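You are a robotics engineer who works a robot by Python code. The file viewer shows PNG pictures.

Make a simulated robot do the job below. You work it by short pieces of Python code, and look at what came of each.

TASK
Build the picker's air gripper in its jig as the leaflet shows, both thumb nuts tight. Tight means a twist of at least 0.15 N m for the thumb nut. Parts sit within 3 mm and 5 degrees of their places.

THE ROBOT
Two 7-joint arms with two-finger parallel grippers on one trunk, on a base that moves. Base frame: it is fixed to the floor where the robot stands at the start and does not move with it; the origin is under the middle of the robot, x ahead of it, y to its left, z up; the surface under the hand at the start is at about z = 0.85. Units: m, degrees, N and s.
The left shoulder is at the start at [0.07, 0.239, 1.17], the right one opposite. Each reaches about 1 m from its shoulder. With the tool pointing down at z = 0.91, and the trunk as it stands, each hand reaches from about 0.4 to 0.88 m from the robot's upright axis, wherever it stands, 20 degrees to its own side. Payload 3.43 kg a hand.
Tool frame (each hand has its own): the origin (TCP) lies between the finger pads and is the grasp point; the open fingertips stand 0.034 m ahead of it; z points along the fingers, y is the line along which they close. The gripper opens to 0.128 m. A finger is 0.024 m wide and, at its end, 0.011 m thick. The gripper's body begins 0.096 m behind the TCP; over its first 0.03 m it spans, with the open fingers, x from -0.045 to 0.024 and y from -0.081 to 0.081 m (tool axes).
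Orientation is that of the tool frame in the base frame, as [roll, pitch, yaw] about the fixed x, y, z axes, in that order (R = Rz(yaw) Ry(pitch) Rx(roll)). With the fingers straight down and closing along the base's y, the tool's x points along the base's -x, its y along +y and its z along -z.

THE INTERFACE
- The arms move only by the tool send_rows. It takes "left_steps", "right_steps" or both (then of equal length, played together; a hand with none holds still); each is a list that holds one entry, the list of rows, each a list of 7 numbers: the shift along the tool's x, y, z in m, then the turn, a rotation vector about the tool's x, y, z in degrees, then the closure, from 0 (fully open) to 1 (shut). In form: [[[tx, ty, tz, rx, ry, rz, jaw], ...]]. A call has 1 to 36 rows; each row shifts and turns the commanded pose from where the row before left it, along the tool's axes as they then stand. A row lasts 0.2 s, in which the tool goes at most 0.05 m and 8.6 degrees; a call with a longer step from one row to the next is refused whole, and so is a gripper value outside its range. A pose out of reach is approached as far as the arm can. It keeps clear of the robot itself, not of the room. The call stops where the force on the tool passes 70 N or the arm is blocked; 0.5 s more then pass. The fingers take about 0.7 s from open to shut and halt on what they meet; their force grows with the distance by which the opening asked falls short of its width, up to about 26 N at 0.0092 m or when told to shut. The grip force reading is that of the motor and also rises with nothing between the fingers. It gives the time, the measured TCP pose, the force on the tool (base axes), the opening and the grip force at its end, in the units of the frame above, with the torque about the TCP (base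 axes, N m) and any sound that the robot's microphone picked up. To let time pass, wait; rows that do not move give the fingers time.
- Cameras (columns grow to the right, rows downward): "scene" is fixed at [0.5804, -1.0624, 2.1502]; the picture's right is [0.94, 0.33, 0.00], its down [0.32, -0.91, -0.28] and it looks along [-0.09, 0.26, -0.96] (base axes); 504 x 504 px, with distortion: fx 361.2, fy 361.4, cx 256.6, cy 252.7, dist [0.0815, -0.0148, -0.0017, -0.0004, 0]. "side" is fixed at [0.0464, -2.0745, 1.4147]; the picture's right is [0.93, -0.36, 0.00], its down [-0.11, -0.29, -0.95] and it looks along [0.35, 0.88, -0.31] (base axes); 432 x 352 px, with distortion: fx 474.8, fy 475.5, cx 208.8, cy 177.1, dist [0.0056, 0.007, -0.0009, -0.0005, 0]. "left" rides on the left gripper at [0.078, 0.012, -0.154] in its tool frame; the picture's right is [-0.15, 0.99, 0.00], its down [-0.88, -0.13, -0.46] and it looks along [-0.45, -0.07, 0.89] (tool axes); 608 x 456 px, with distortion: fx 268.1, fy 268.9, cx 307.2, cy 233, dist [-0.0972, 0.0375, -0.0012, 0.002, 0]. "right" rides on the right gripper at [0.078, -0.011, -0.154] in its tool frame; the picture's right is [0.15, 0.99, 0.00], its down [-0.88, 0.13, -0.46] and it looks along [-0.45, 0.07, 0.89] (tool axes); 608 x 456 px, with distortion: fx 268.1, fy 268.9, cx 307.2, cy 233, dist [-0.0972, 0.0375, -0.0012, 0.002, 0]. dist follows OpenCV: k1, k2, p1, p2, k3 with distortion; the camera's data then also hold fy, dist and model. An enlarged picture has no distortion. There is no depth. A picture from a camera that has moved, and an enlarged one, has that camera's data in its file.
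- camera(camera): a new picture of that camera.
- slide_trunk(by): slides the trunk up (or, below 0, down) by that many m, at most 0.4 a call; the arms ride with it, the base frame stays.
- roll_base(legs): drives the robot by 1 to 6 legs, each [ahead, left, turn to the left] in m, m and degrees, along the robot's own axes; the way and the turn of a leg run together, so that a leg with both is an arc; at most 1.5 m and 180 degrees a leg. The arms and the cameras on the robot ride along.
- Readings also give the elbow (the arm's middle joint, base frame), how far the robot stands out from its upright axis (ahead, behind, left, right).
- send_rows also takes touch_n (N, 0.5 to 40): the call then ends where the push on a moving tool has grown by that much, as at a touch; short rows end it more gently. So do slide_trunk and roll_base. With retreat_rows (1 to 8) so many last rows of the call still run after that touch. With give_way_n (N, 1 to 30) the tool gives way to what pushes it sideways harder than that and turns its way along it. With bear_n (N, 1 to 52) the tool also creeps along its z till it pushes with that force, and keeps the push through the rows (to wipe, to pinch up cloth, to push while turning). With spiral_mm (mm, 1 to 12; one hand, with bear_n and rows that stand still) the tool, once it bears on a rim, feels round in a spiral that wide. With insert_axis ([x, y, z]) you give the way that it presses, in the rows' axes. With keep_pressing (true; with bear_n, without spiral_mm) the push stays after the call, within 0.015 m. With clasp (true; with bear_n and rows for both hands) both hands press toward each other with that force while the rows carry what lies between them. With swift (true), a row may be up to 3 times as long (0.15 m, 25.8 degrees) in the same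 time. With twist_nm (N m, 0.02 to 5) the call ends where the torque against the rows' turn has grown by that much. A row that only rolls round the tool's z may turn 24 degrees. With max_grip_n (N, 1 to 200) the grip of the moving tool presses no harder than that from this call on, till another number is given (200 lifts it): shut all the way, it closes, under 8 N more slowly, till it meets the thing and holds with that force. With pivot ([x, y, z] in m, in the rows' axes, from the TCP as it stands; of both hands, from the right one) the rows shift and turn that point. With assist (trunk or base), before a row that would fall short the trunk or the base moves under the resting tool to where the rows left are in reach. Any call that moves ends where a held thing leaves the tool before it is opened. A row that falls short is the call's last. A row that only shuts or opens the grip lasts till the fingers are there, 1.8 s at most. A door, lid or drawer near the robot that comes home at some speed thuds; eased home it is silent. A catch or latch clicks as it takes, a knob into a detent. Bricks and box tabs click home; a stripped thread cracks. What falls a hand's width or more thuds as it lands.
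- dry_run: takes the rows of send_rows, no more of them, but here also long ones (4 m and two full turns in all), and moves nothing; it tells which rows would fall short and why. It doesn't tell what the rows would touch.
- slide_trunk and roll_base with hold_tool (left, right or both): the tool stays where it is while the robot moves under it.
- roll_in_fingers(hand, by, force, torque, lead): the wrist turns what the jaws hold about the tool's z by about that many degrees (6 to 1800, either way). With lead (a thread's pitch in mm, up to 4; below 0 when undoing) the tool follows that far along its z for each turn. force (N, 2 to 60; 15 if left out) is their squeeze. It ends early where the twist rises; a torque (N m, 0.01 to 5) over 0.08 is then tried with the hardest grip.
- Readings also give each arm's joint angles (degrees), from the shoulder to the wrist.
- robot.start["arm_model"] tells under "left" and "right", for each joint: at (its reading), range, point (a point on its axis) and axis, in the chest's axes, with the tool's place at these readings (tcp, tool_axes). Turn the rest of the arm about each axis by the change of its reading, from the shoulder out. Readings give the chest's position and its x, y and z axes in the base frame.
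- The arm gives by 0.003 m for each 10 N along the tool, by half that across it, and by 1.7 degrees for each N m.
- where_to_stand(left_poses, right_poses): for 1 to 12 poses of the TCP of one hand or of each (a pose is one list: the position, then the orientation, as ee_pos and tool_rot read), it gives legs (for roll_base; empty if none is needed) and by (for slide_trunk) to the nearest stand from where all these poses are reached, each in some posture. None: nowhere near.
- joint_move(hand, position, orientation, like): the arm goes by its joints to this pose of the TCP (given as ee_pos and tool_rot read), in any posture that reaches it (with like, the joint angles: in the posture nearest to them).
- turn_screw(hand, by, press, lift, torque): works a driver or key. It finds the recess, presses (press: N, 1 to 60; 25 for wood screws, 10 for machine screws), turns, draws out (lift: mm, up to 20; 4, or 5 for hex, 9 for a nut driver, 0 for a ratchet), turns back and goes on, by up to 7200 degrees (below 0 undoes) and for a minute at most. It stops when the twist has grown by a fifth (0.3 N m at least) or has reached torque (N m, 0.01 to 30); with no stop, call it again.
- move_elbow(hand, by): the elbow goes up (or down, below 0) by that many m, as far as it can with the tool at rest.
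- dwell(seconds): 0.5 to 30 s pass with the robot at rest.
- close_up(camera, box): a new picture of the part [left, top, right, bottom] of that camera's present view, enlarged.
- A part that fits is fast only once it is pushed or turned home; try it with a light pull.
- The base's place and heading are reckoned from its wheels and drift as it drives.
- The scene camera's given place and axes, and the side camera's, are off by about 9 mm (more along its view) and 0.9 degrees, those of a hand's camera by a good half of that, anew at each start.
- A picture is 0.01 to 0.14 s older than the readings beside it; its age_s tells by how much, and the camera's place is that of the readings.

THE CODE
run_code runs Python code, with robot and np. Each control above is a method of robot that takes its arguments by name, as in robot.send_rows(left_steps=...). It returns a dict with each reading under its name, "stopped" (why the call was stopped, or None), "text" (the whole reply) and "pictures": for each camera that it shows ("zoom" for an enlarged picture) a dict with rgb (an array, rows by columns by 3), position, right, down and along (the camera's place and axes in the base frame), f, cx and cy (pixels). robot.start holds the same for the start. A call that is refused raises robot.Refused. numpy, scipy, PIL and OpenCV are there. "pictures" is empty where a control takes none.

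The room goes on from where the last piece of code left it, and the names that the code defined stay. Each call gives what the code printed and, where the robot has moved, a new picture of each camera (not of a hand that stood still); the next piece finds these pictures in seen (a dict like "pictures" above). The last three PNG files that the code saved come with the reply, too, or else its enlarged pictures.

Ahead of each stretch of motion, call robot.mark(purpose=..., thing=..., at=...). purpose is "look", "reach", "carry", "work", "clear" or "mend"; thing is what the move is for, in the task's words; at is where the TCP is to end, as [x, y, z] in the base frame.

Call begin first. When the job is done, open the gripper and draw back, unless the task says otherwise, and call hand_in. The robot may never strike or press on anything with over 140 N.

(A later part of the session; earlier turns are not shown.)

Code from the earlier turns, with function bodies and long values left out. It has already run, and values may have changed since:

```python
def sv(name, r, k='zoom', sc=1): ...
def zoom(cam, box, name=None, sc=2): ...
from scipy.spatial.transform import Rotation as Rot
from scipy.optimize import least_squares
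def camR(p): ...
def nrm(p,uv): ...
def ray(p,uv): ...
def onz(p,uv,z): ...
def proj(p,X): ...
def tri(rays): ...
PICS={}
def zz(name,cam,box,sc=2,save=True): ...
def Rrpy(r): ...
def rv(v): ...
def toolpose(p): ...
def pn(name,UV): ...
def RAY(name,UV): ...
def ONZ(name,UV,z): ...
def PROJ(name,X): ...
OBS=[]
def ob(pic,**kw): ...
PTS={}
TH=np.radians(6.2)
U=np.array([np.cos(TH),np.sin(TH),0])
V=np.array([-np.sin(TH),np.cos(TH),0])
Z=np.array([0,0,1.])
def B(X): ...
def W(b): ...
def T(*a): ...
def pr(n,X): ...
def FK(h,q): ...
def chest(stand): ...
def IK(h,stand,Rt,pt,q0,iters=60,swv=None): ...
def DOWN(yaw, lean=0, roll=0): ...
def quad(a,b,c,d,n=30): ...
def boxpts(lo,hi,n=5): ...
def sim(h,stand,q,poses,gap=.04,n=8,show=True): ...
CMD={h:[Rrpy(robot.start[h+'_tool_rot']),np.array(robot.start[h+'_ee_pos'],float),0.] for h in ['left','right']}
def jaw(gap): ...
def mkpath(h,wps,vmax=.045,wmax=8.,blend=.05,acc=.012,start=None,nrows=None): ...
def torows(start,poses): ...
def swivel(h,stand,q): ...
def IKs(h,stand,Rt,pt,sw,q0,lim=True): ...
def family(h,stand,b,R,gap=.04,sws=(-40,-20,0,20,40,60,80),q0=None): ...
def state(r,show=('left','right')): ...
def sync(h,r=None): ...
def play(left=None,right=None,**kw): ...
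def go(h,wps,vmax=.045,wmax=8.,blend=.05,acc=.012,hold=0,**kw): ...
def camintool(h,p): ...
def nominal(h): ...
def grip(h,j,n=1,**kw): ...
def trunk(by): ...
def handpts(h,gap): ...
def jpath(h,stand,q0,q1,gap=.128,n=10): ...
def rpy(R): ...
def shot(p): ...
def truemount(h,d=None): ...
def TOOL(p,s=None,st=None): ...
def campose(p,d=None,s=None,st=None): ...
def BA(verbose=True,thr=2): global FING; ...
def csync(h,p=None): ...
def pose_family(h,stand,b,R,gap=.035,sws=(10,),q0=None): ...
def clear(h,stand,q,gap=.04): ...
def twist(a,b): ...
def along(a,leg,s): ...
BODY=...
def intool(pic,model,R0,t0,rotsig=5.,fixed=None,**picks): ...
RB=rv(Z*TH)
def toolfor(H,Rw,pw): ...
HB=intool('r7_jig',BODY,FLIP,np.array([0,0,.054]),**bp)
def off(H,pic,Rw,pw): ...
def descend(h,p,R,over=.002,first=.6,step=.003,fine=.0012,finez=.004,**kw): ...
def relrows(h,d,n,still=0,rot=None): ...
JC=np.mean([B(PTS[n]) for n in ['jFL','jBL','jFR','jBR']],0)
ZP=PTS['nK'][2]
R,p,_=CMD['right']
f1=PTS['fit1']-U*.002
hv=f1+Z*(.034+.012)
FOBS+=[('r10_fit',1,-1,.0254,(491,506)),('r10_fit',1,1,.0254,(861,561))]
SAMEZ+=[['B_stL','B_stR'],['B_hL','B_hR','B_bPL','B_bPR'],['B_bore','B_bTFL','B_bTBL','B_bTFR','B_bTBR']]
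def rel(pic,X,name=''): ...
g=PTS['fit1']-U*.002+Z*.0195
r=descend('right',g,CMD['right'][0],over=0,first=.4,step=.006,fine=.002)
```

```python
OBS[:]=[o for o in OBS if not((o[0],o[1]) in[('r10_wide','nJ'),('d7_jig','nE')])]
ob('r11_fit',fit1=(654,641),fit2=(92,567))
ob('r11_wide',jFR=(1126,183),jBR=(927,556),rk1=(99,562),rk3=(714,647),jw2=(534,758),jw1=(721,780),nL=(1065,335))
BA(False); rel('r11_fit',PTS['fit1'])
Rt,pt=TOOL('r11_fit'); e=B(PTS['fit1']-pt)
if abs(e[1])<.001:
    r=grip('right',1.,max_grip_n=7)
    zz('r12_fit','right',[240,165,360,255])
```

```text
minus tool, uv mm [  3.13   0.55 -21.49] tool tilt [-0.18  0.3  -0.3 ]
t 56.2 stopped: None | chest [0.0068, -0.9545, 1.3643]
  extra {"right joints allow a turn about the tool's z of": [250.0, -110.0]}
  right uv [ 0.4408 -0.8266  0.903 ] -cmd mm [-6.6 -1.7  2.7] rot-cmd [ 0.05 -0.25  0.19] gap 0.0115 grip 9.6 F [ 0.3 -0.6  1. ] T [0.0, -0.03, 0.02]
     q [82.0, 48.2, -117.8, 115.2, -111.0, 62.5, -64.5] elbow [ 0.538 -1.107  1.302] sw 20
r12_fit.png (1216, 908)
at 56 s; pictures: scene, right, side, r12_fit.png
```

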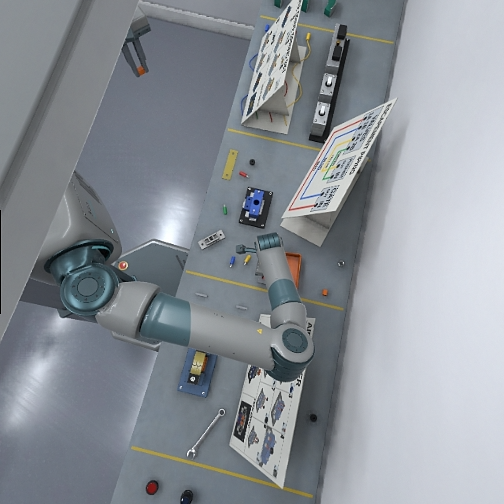

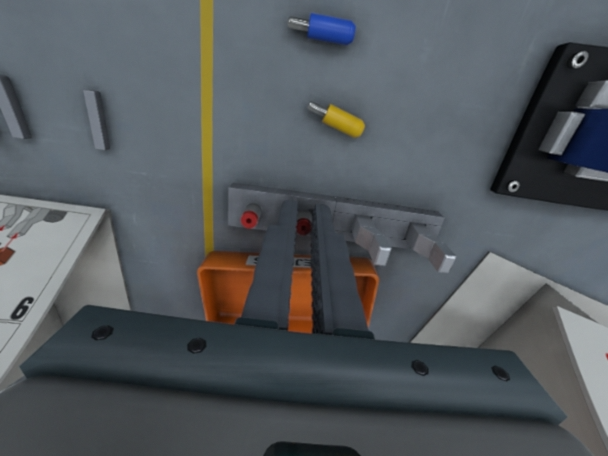

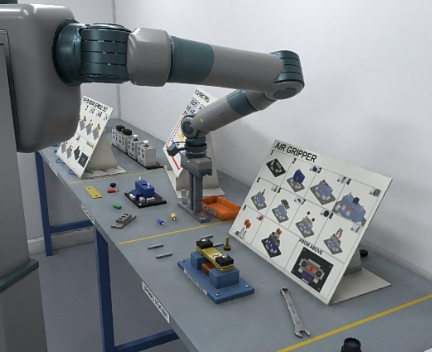

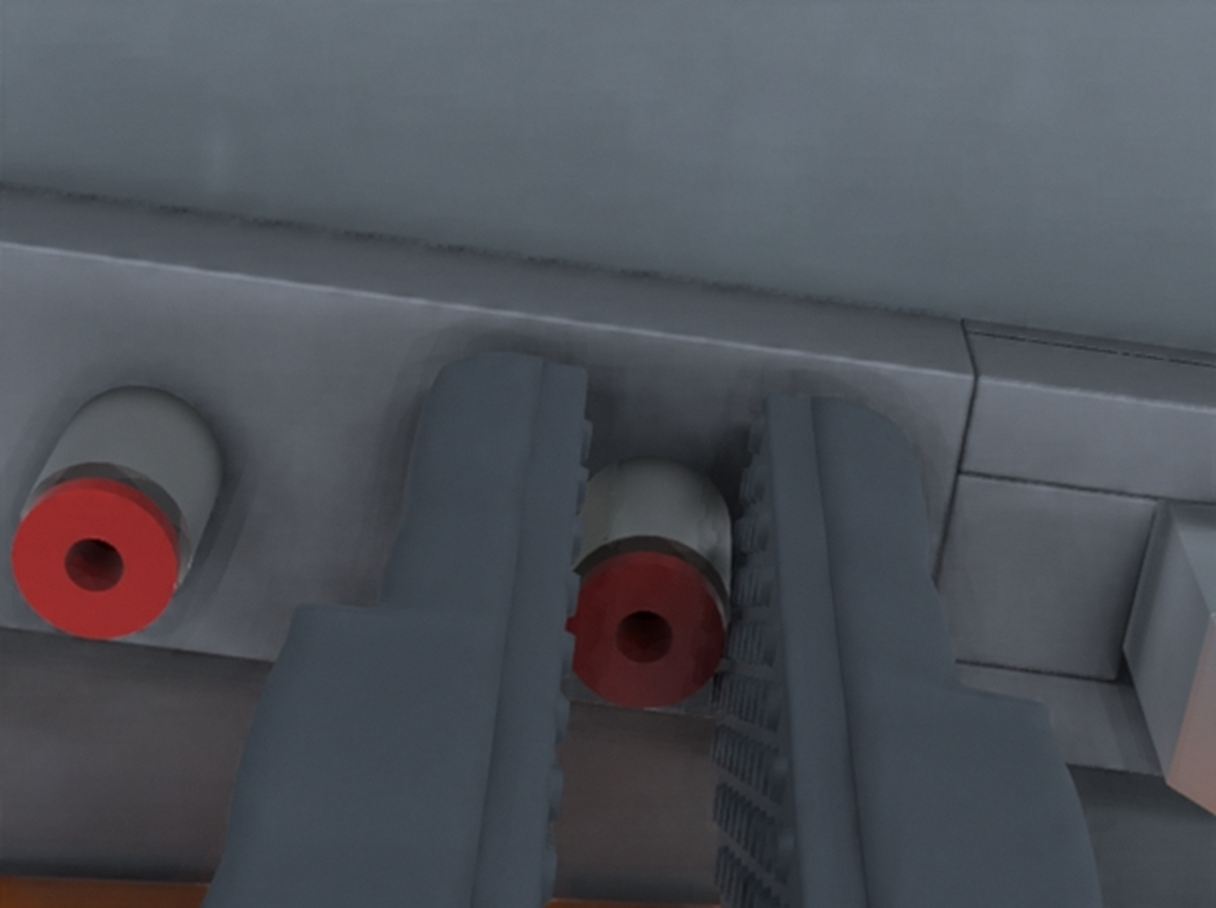

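```python
def bodypose():
    names=[n for n in BODY if 'B_'+n in PTS]
    # planar fit of the body model to all observations of the seated body
    ob_=[(pc,k[2:],pn(pc,uv)[:2]) for pc,k,uv in OBS if k.startswith('B_') and k[2:] in BODY]; cps={pc:campose(PICS[pc]) for pc,_,_ in ob_}
    def f(x):
        out=[]
        for pc,k,n in ob_:
            R,t=cps[pc]; c=(W((x[0],x[1],x[2]))+rv(Z*(TH+x[3]))@np.array(BODY[k])/1000-t)@R; out+=list((c[:2]/c[2]-n)*PICS[pc]['f']*PICS[pc]['sc']/1.5)
        return np.r_[out,(x[0]-JC[0])/.0005,(x[1]-JC[1])/.0005,(x[2]-ZP)/.0004,x[3]/.006]
    s=least_squares(f,[JC[0],JC[1],ZP,0],x_scale=.001,loss='soft_l1',f_scale=2); print('body rel jig mm',((s.x[:3]-[JC[0],JC[1],ZP])*1000).round(2),'yaw %.2f'%np.degrees(s.x[3]),'rms %.2f'%np.sqrt(np.mean(s.fun**2)))
    return rv(Z*(TH+s.x[3])),W(s.x[:3])
def upd(v=False):
    global JC,ZP,BP
    BA(v); JC=np.mean([B(PTS[n]) for n in ['jFL','jBL','jFR','jBR']],0); ZP=PTS['nK'][2]; BP=bodypose()
def BW(x): return BP[1]+BP[0]@np.array(x)/1000
upd()
csync('right','r11_fit'); CMD['right'][2]=1.; p=CMD['right'][1]
hole=BW(BODY['hL']); hv=hole-U*.003+Z*.057
robot.mark(purpose='carry',thing='air fitting',at=[float(x) for x in hole-U*.003+Z*.041])
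r=go('right',[(p+Z*.075,),(W((.35,-.70,1.0)),DOWN(0)),(hv+Z*.06,),(hv,)],acc=.006,blend=.04,hold=2,max_grip_n=18)
zz('r13_fit','right',[240,150,360,240]); zz('r13_wide','right',[190,105,410,270]); zz('d13','side',[114,160,186,219],2.5); pr('tool',TOOL('r13_fit')[1]); pr('want',hv)
```

```text
body rel jig mm [0.61 0.18 0.15] yaw -0.01 rms 0.87
t 60.1 stopped: None | chest [0.0064, -0.9515, 1.3685]
  extra {"right joints allow a turn about the tool's z of": [230.0, -120.0]}
  right uv [ 0.3162 -0.5893  0.9386] -cmd mm [-9.8  0.9  0.1] rot-cmd [ 0.2 -0.2  0.2] gap 0.0111 grip 15.9 F [ 1.  -0.1 -0.1] T [-0.01, 0.0, -0.02]
     q [82.1, 14.9, -109.5, 96.4, -101.1, 69.6, -53.5] elbow [ 0.478 -0.867  1.299] sw 12
r13_fit.png (1216, 908)
r13_wide.png (1216, 908)
d13.png (1080, 872)
tool [ 0.386  -0.5511  0.938 ] uv [ 0.3242 -0.5896  0.938 ]
want [ 0.3878 -0.5515  0.9385] uv [ 0.326  -0.5902  0.9385]
at 60 s; pictures: scene, right, side, r13_fit.png, r13_wide.png, d13.png
```

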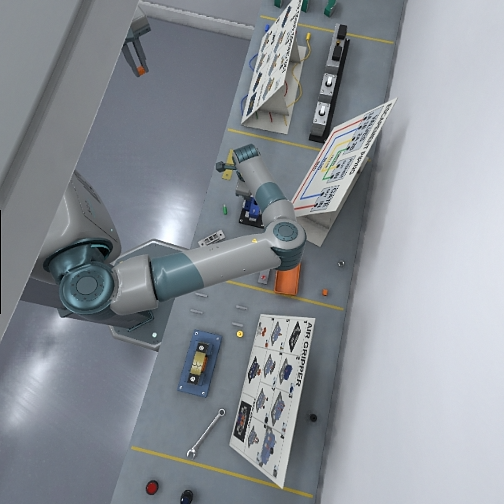

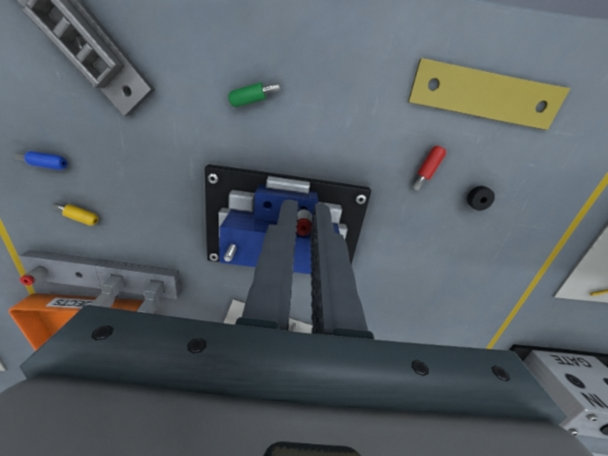

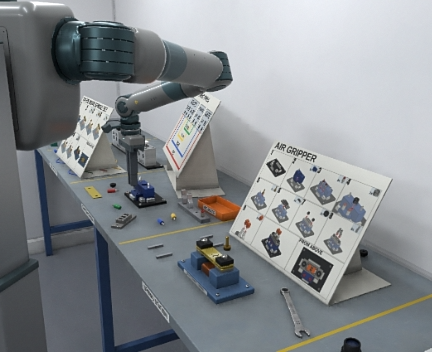

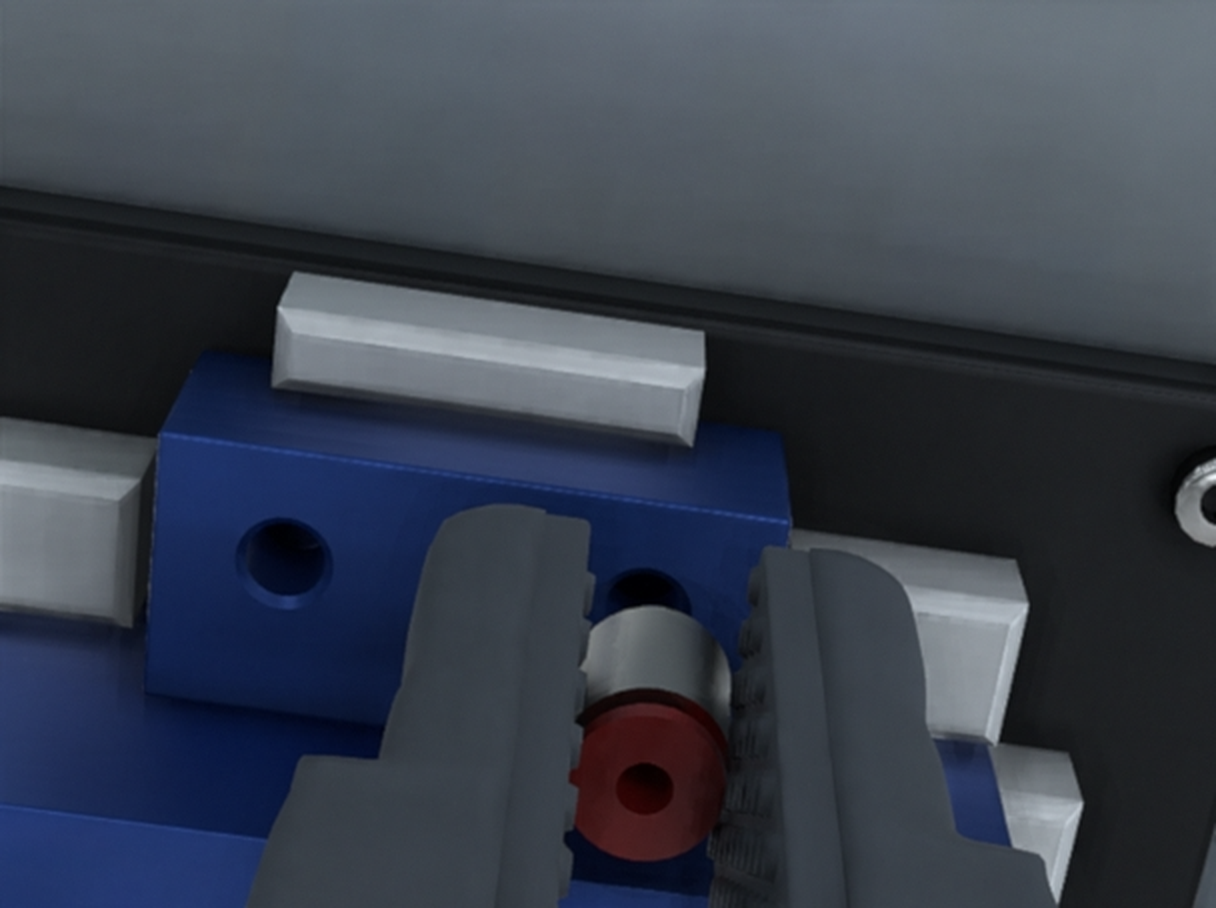

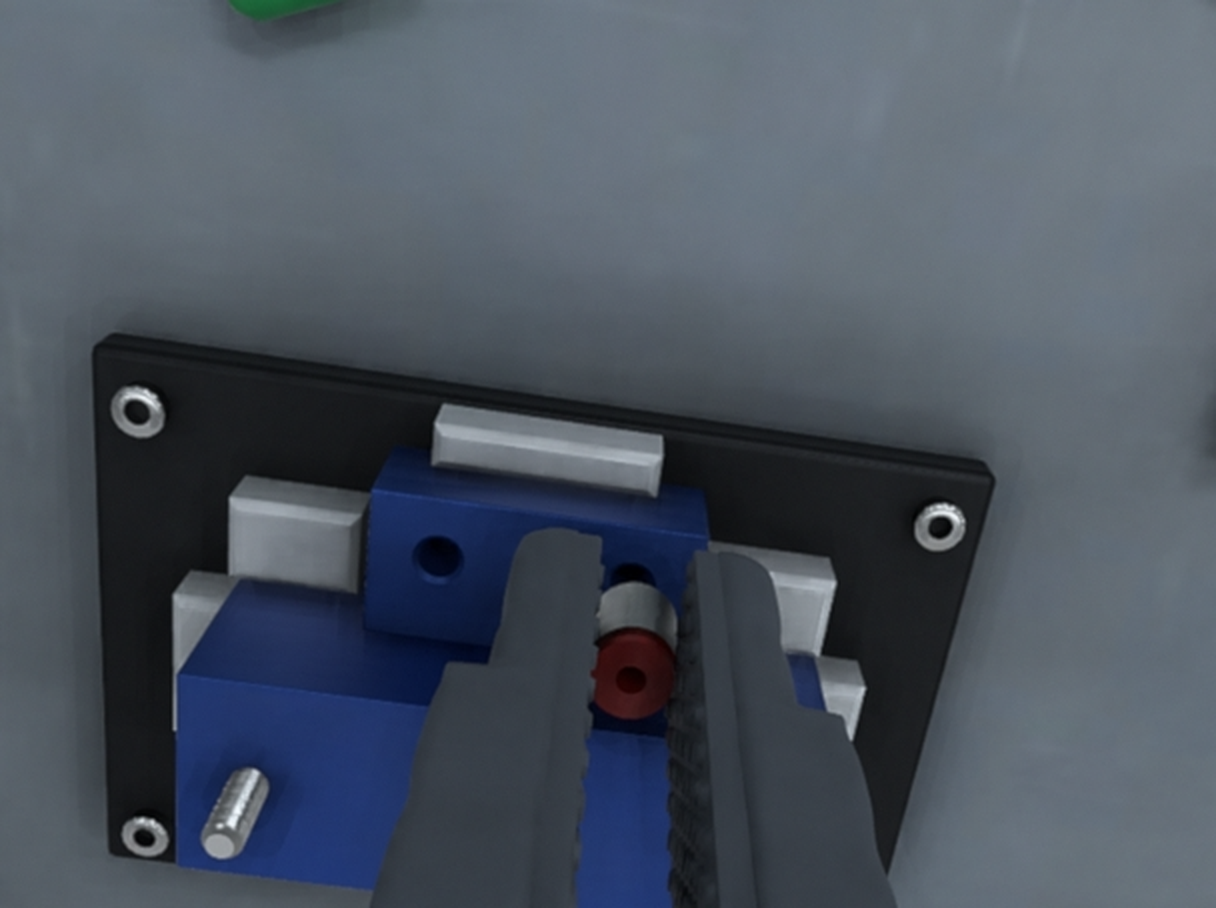

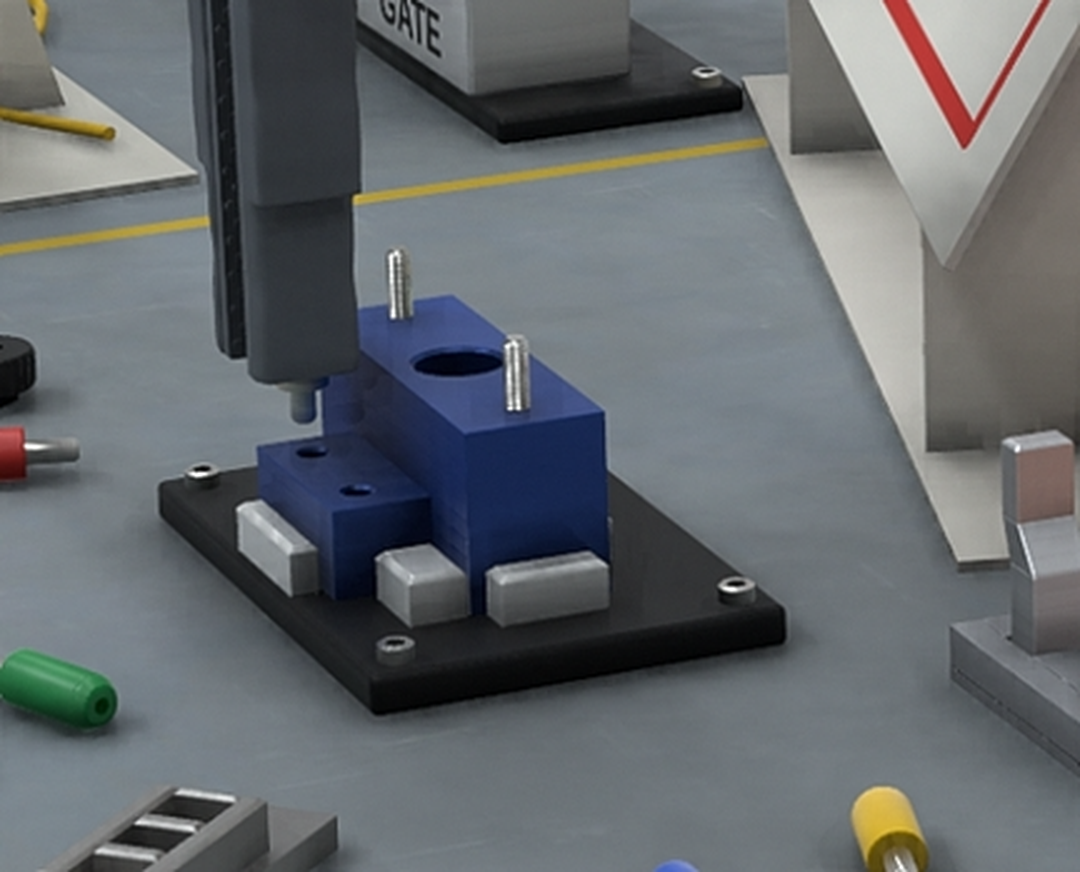

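```python
ob('r13_fit',B_hR=(285,563),B_bPR=(160,433),B_bPL=(791,522),nE=(272,386),nF=(693,446),nD=(996,744),nB=(133,627))
ob('r13_wide',jFR=(138,411),jFL=(940,527),jBR=(145,835),B_stR=(221,843),B_hR=(438,559),B_bTFR=(180,675),B_bTBR=(177,864),B_bPR=(371,488),B_bPL=(709,535),nM=(246,477),nL=(191,571))
ob('d13',jFL=(201,471),jFR=(394,643),jBR=(737,584),B_hL=(312,452),B_hR=(356,490),B_bore=(457,362))
upd()
def tray(pic,UV):
    Rm,tm=truemount(PICS[pic]['cam']); d=Rm@pn(pic,UV); return tm,d/np.linalg.norm(d)
def tonz(pic,UV,z):
    o,d=tray(pic,UV); return o+d*(z-o[2])/d[2]
top=tonz('r13_fit',(645,787),.0215); print('top in tool',top*1000)
Rt,pt=TOOL('r13_fit'); hole=BW(BODY['hL'])
tip=pt+Rt@(top+[0,0,.028]); print('tip-hole',B(tip-hole)*1000,PROJ('d13',tip),PROJ('d13',hole),'tilt',B(np.degrees(Rot.from_matrix(Rt@DOWN(0).T).as_rotvec())))
def onv(pic,UV,v):
    o,d=RAY(pic,UV); return o+d*(v-o@V)/(d@V)
print('side tip-hole',B(onv('d13',(304,420),tip@V)-hole)*1000,'shoulder',B(onv('d13',(303,384),tip@V)-hole)*1000)
zz('d13b','side',[127,180,145,195],2.5)
```

```text
body rel jig mm [0.87 0.41 0.37] yaw -0.22 rms 1.23
top in tool [-2.7534 -0.2739 21.5   ]
tip-hole [-1.6504  0.1691  8.4576] [302.9681 420.189 ] [311.7578 454.2865] tilt [ 0.1573 -0.2555 -0.0632]
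side tip-hole [-1.401   0.1691  8.4652] shoulder [-1.2176  0.1691 17.1231]
d13b.png (1080, 872)
at 60 s; pictures: d13b.png
```

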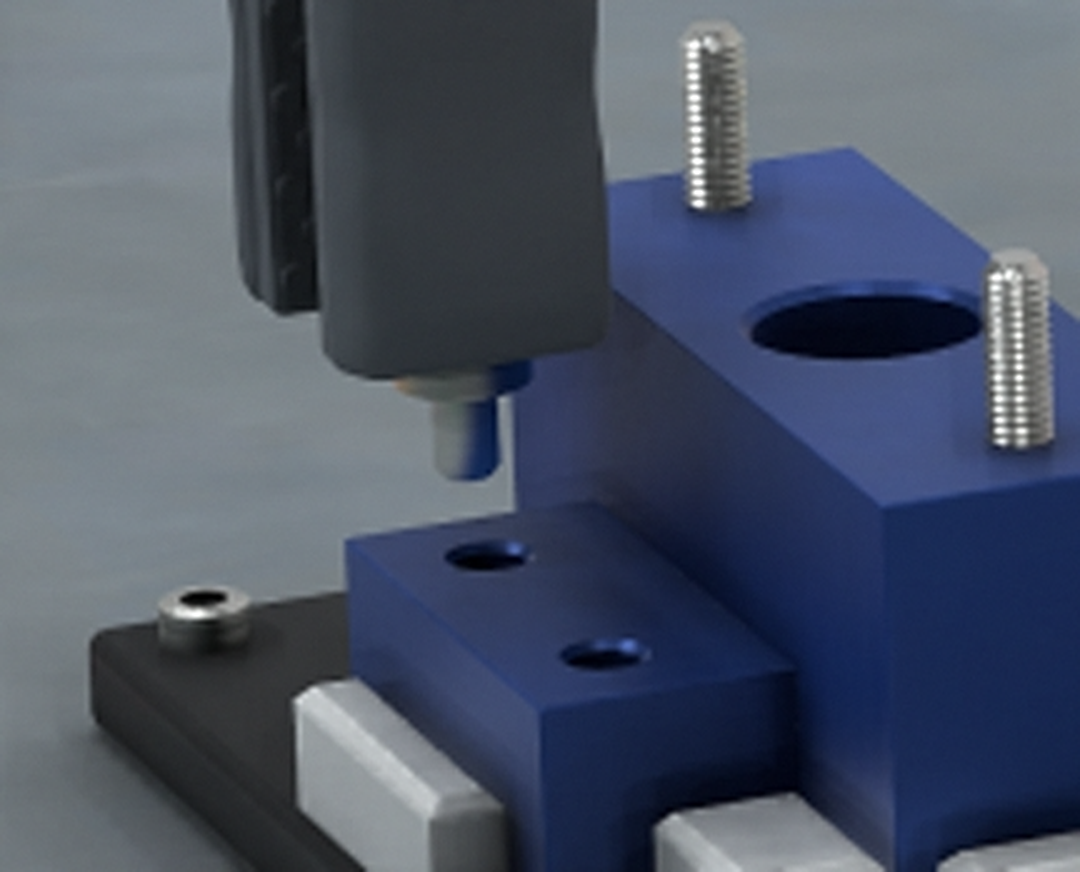

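```python
csync('right','r13_fit')
r=play(right=relrows('right',U*.0017-V*.0002-Z*.0062,4,1))
zz('r14_fit','right',[240,150,360,240]); zz('d14b','side',[127,180,145,195],2.5); pr('tool',TOOL('r14_fit')[1])
```

```text
t 61.4 stopped: None | chest [0.0064, -0.9515, 1.3685]
  extra {"right joints allow a turn about the tool's z of": [250.0, -120.0]}
  right uv [ 0.3188 -0.5915  0.9331] -cmd mm [-8.3 -4.7  1.1] rot-cmd [0.04 0.06 0.36] gap 0.0111 grip 16.7 F [-0.   0.6  0.1] T [0.0, 0.0, 0.02]
     q [81.6, 14.9, -109.7, 96.0, -101.5, 69.3, -53.6] elbow [ 0.476 -0.868  1.296] sw 12
r14_fit.png (1216, 908)
d14b.png (1080, 872)
tool [ 0.3868 -0.5497  0.9319] uv [ 0.3252 -0.5882  0.9319]
at 61 s; pictures: scene, right, side, r14_fit.png, d14b.png
```

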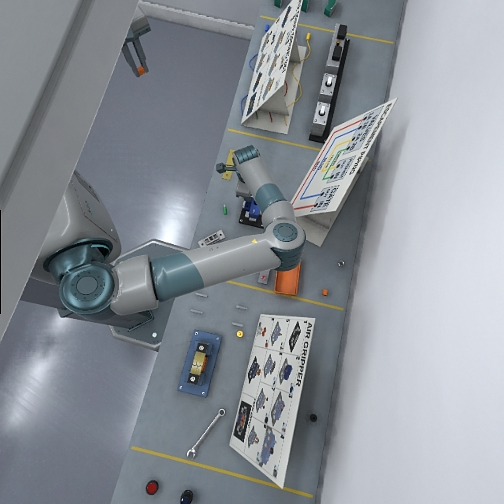

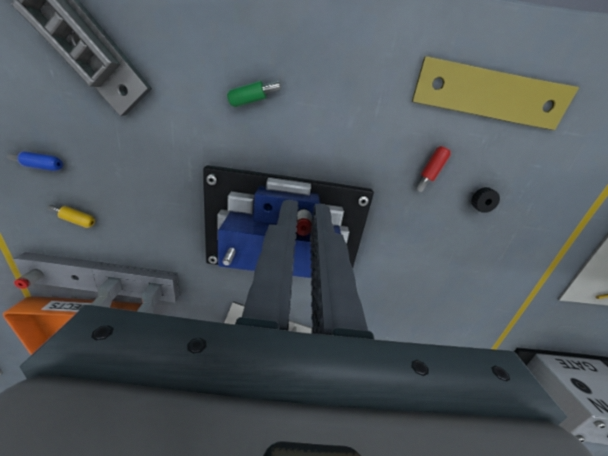

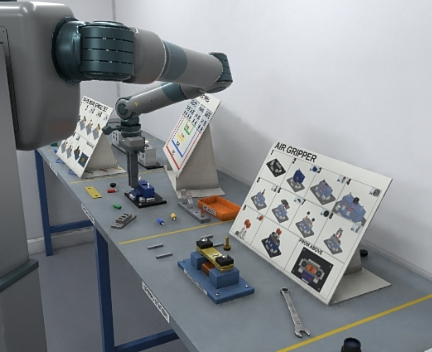

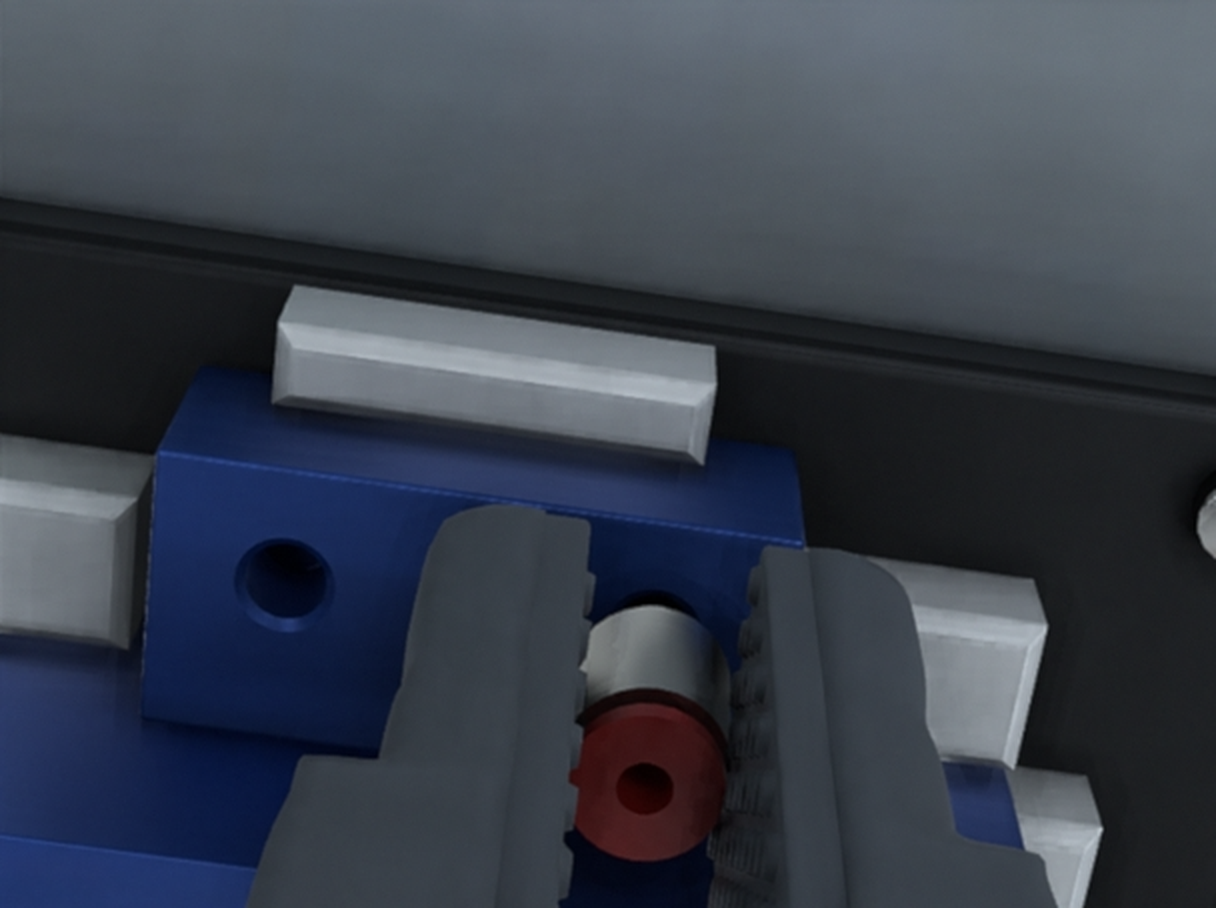

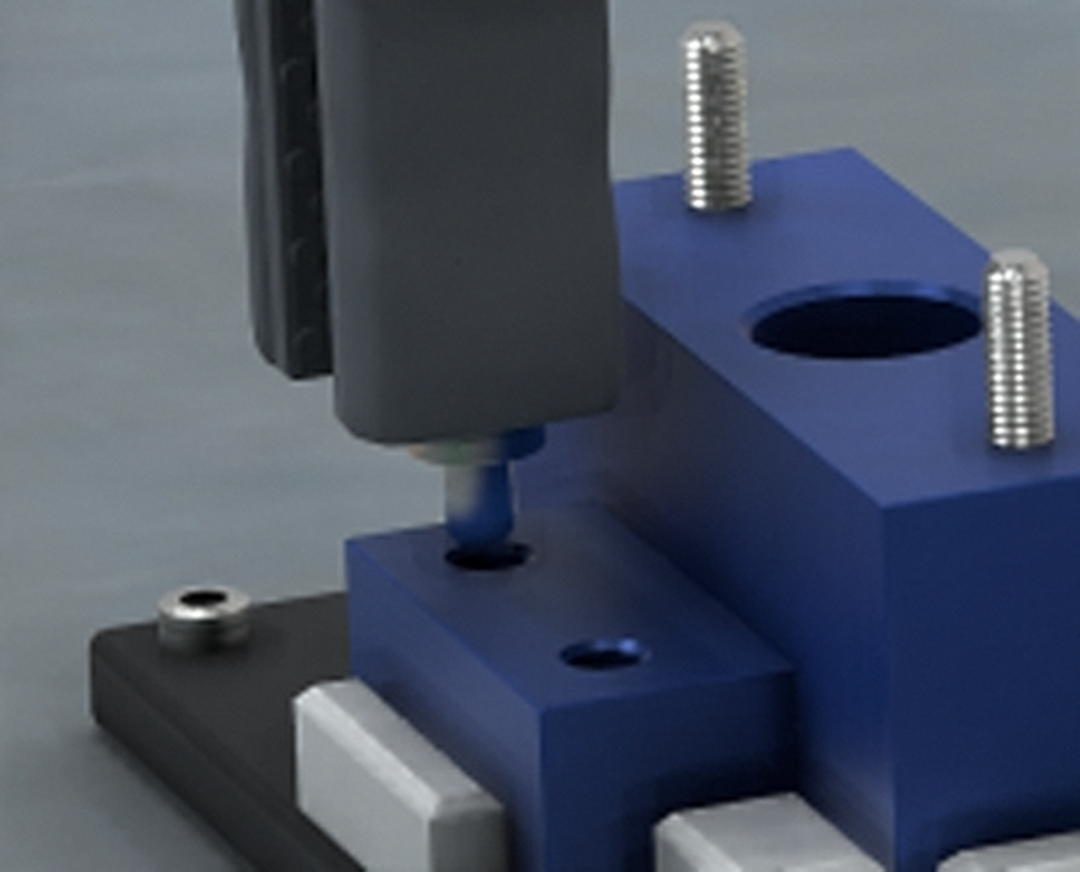

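```python
R,p,j=CMD['right']
poses=[[R,p+U*.0006-V*.0000-Z*z,j] for z in (.001,.0025,.004,.006,.008,.0095,.011,.012)]
r=play(right=poses,touch_n=6)
zz('r15_fit','right',[240,150,360,240]); zz('d15b','side',[127,180,145,195],2.5); pr('tool',TOOL('r15_fit')[1])
```

```text
t 63.2 stopped: None | chest [0.0059, -0.9514, 1.3685]
  extra {"right joints allow a turn about the tool's z of": [250.0, -120.0], 'heard': 'snap'}
  right uv [ 0.3195 -0.5903  0.923 ] -cmd mm [-8.2 -3.5  3. ] rot-cmd [-0.06  0.16  0.36] gap 0.0111 grip 16.5 F [-3.1  0.4  3.3] T [-0.05, 0.09, 0.01]
     q [80.6, 14.8, -110.0, 94.9, -102.0, 68.6, -54.3] elbow [ 0.474 -0.866  1.286] sw 12
r15_fit.png (1216, 908)
d15b.png (1080, 872)
tool [ 0.3886 -0.5477  0.9209] uv [ 0.3272 -0.5865  0.9209]
at 63 s; pictures: scene, right, side, r15_fit.png, d15b.png
```

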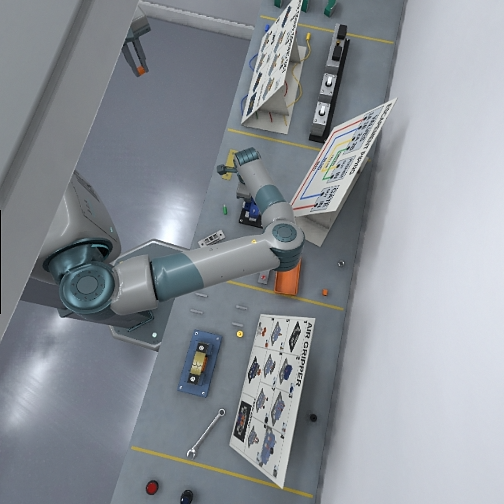

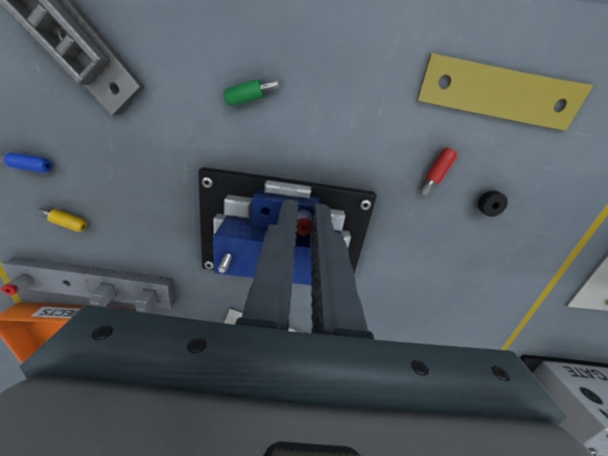

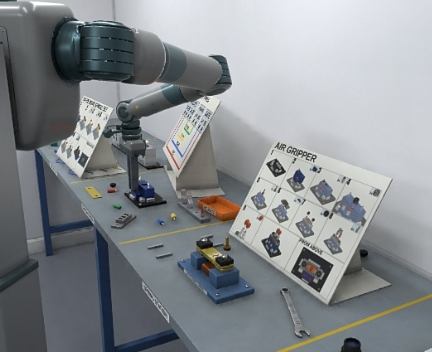

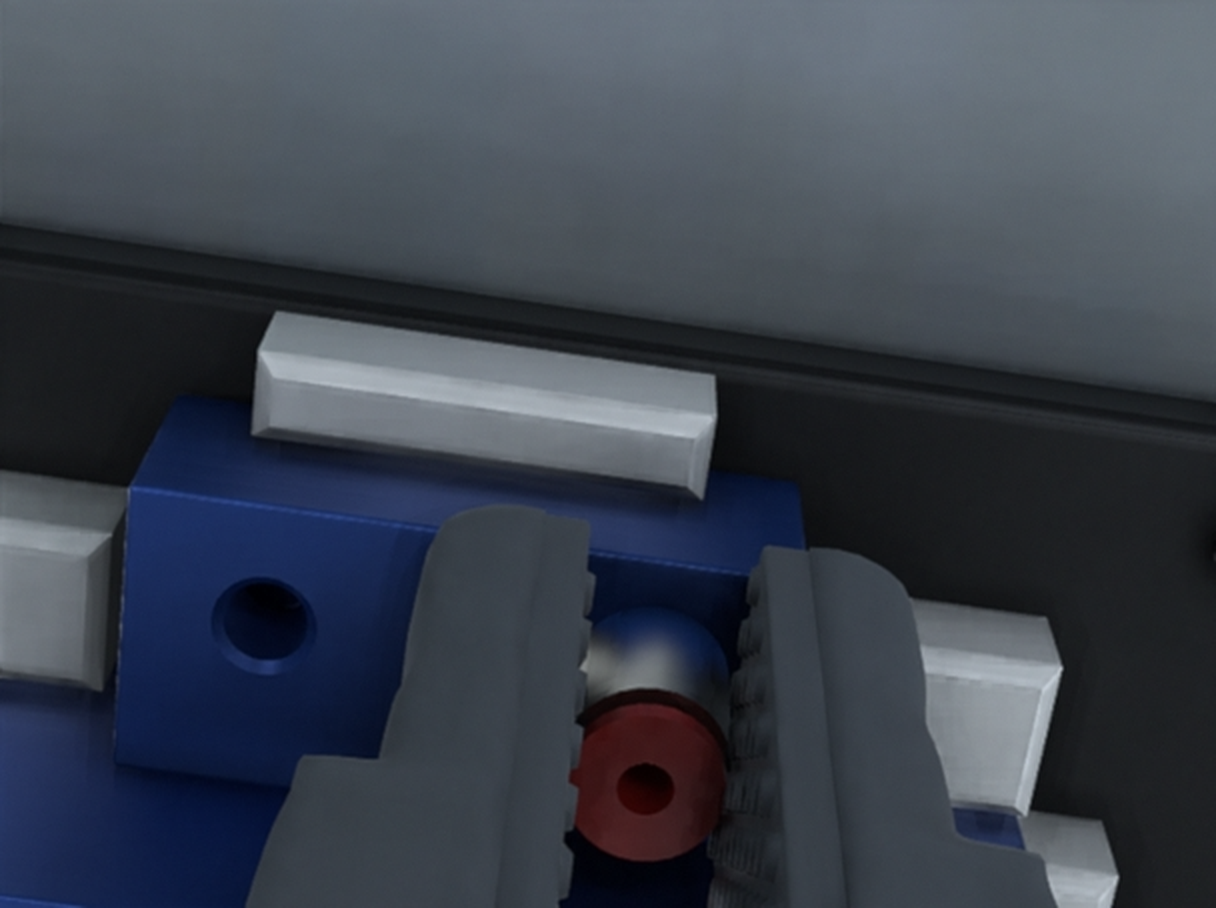

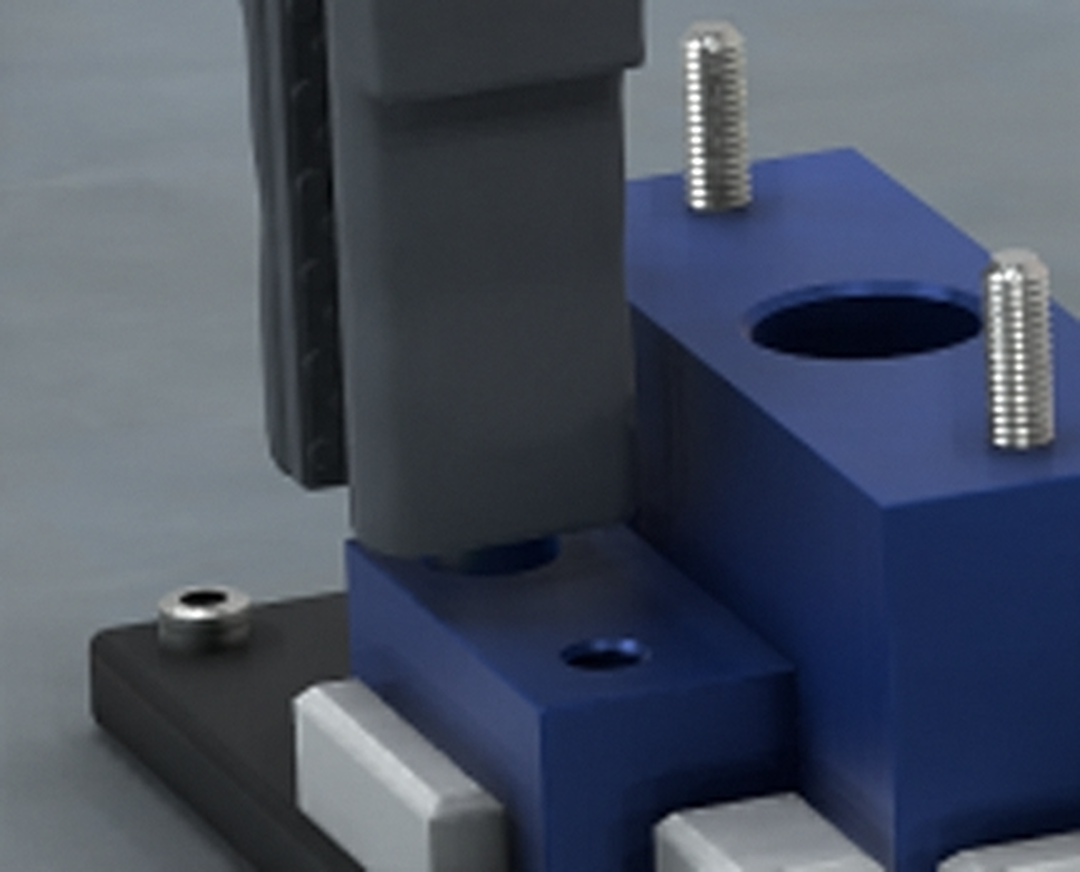

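```python
BA(2,thr=1.5)
csync('right','r15_fit'); R,p,_=CMD['right']
robot.mark(purpose='clear',thing='air fitting',at=[float(x) for x in p+Z*.06])
play(right=[[R,p,jaw(.022)]])
f2=PTS['fit2']-U*.0025; hv=f2+Z*(.034+.008)
robot.mark(purpose='reach',thing='air fitting',at=[float(x) for x in f2+Z*.0205])
r=go('right',[(p+Z*.07,None,jaw(.022)),(W((.37,-.74,.985)),DOWN(0),jaw(.026)),(hv+Z*.055,),(hv,)],acc=.007,blend=.04,hold=2)
zz('r16_fit','right',[240,150,360,240]); zz('r16_wide','right',[200,0,608,306]); zz('d16','side',[120,170,162,204],2.5); pr('tool',TOOL('r16_fit')[1]); pr('want',hv)
```

```text
scene [ 8.5  6.1 13.9] [-0.9   0.6  -0.63] sd [2.5 2.3 2.3] [0.1  0.1  0.07]
side [ 8.1 31.  11.5] [1.77 0.34 0.23] sd [2.7 1.7 3.4] [0.05 0.07 0.1 ]
left [ 7.4  1.8 -5.6] [-0.07 -0.28 -0.03] sd [0.5 0.6 0.6] [0.15 0.13 0.08]
right [ 0.8 -5.3  2.5] [-0.47  0.37 -0.02] sd [0.3 0.4 0.5] [0.1  0.08 0.06]
fing [0.0117 0.0009 0.0342] rms 66.73 it 11 stands {1: array([ 5.88,  4.27, -0.42])}
  shot left [ 0.5105 -0.0495  1.2501] [ 0.3 -1.5  1.4] [-0.06  0.13  0.14]
  shot left [0.647  0.1344 1.0998] [1.  0.9 0.2] [ 0.04 -0.05  0.01]
  shot left [0.655  0.0563 1.0893] [ 1.  -0.2  0.4] [ 0.08 -0.1  -0.11]
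  shot left [0.6563 0.0539 1.0469] [ 1.3 -0.4  1. ] [0.01 0.04 0.05]
  shot right [ 0.2986 -0.4408  1.3417] [-1.   0.9  0.1] [ 0.14 -0.07 -0.15]
  shot right [ 0.3039 -0.5733  1.0917] [0.4 0.1 0.1] [ 0.02 -0.04  0.02]
  shot right [ 0.3358 -0.5825  1.0932] [ 0.4 -0.  -1.3] [ 0.1  -0.03  0.15]
  shot right [ 0.3365 -0.5841  1.0705] [ 0.5 -0.1 -0.4] [-0.02  0.01  0.04]
  shot right [ 0.3369 -0.5811  1.0817] [-0.8 -1.8 -1. ] [-0.01  0.02 -0.08]
  shot right [ 0.3392 -0.6088  1.3739] [ 0.9 -1.8 -1.9] [ 0.08 -0.03  0.03]
  shot right [ 0.4537 -0.7934  1.0581] [-0.8  1.5 -3.3] [-0.06 -0.17 -0.13]
  shot right [ 0.4543 -0.7929  1.079 ] [-0.5  2.2 -1.5] [ 0.03  0.02 -0.1 ]
  shot right [ 0.4841 -0.0158  1.3732] [-0.5 -1.6  1.4] [ 0.17  0.2  -0.04]
  shot right [ 0.5353 -0.0752  1.3526] [-1.5  0.   2.8] [0.02 0.01 0.1 ]
  shot right [ 0.6254 -0.0189  1.0591] [-1.1  2.4  3.2] [-0.05 -0.08  0.07]
  big d11 B_bore [   -0.  -1452.1]
  big d13 B_bore [   -0.  -1451.6]
  big d7_jig jBL [0.2 1.6]
  big d7_jig cvR [-2.5 -0.7]
  big d7_jig cv2 [-1.8  0.2]
  big d7_jig cv3 [-2. -2.]
  big d7_jig cv4 [-1.2 -1. ]
  big d7_jig nK [0. 2.]
  big d7_rack fit1 [ 1.6 -0.4]
  big d7_rack fit2 [ 1.6 -1.4]
  big d7_rack jw1 [0.2 1.6]
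  big d7_rack rk3 [0.1 4.3]
  big d_jig nut1 [-0.2  1.6]
  big d_jig fit2 [ 1.6 -0.4]
  big d_jig yl2 [ -1.2 -16. ]
  big d_spr pist [ 2.2 -0.5]
  big d_spr agBL [ 1.9 -0.9]
  big d_val g1 [0.4 2.4]
  big d_val g2 [0.4 2.5]
  big d_val g3 [-0.2  4. ]
  big d_val p1 [0.  5.1]
  big d_val p2 [-0.3  5.9]
  big d_val p3 [0.4 7.6]
  big d_val vb [-0.5  3.4]
  big d_val escBL [0.4 3.4]
  big l2_body bPL [-0.7 -1.4]
  big l3_full bTFL [-1.9 -1.4]
  big l3_full bBFL [0.7 1.4]
  big l_val stL [1.  2.4]
  big l_val stR [0.1 1.6]
  big l_val bPBL [ 0.4 -2.1]
  big r13_wide B_bPL [0.1 1.6]
  big r2_body bBFL [-1.6  0.4]
  big r5_jig nut1 [-1.7 -0.1]
  big r5_jig cvL [ 0.7 -1.9]
  big r5_val g1 [-0.4  1.8]
  big r6_far agBL [ 1.9 -0.2]
  big r8_jig nD [-0.7  1.9]
  big r_cov yl2 [-1.7  1.3]
  big s4 qA [ 1.5 -0.5]
  big s4 qB [ 0.1 -2. ]
  big s4 qD [0.4 1.7]
  big s4 qAb [-1.6  1.2]
  big s7_cov cvR [1.1 1.1]
  big s7_cov cv3 [-0.2  1.6]
  big s7_cov cv4 [1.4 1.2]
  big s7_rack rk1 [-2.5 -0.6]
  big s_jig yhR [ 1.6 -0.2]
  big s_jig cvR [1.4 1.3]
  big s_rack pist [-1.6 -0.8]
  big s_val g1 [ 0.6 -2.3]
  big s_val g2 [ 0.7 -2.9]
  big s_val g3 [ 0.5 -2.1]
  big s_val vb [ 0.4 -1.7]
  big s_val escBL [ 1.3 -2.7]
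  big s_val bTBL [-0.1  1.5]
fing res [ 0.5  0.1 -0.2  0.3 -0.1  0.2  0.   0.9 -0.5  1.1 -0.5 -0.7 -0.1  0.1  0.2 -0.   1.  -0.3 -0.4 -0.2 -0.6 -0.7  0.7 -0.2  0.4 -0.5  0.3 -0.   0.1
  0.4 -0.7 -0.1  0.1 -0.8 -0.  -0.4  0.9  0.8  0.  -0.4  0.8 -1.   1.   0.8  0.8  2.4  0.7  3.4]
t 63.8 stopped: None | chest [0.0068, -0.9514, 1.3684]
  extra {"right joints allow a turn about the tool's z of": [250.0, -120.0]}
  right uv [ 0.3211 -0.5913  0.9201] -cmd mm [-6.1 -4.9 -0.8] rot-cmd [-0.14  0.1   0.29] gap 0.0223 grip 0.1 F [ 0.  -0.7 -0.7] T [-0.01, 0.02, 0.03]
     q [80.5, 14.8, -110.1, 94.8, -102.2, 68.5, -54.4] elbow [ 0.476 -0.865  1.285] sw 12
t 67.7 stopped: None | chest [0.0072, -0.9546, 1.3631]
  extra {"right joints allow a turn about the tool's z of": [250.0, -110.0]}
  right uv [ 0.4416 -0.8653  0.9199] -cmd mm [-5.8 -3.4  1. ] rot-cmd [ 0.  -0.2  0.2] gap 0.0261 grip 0.1 F [ 0.5 -0.4 -0.3] T [0.05, 0.06, -0.05]
     q [84.8, 54.2, -120.0, 121.1, -112.4, 63.0, -65.2] elbow [ 0.537 -1.152  1.321] sw 21
r16_fit.png (1216, 908)
r16_wide.png (1216, 908)
d16.png (1080, 872)
tool [ 0.5384 -0.8114  0.9202] uv [ 0.4476 -0.8648  0.9202]
want [ 0.5379 -0.8085  0.9189] uv [ 0.4474 -0.8619  0.9189]
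at 68 s; pictures: scene, right, side, r16_fit.png, r16_wide.png, d16.png
```

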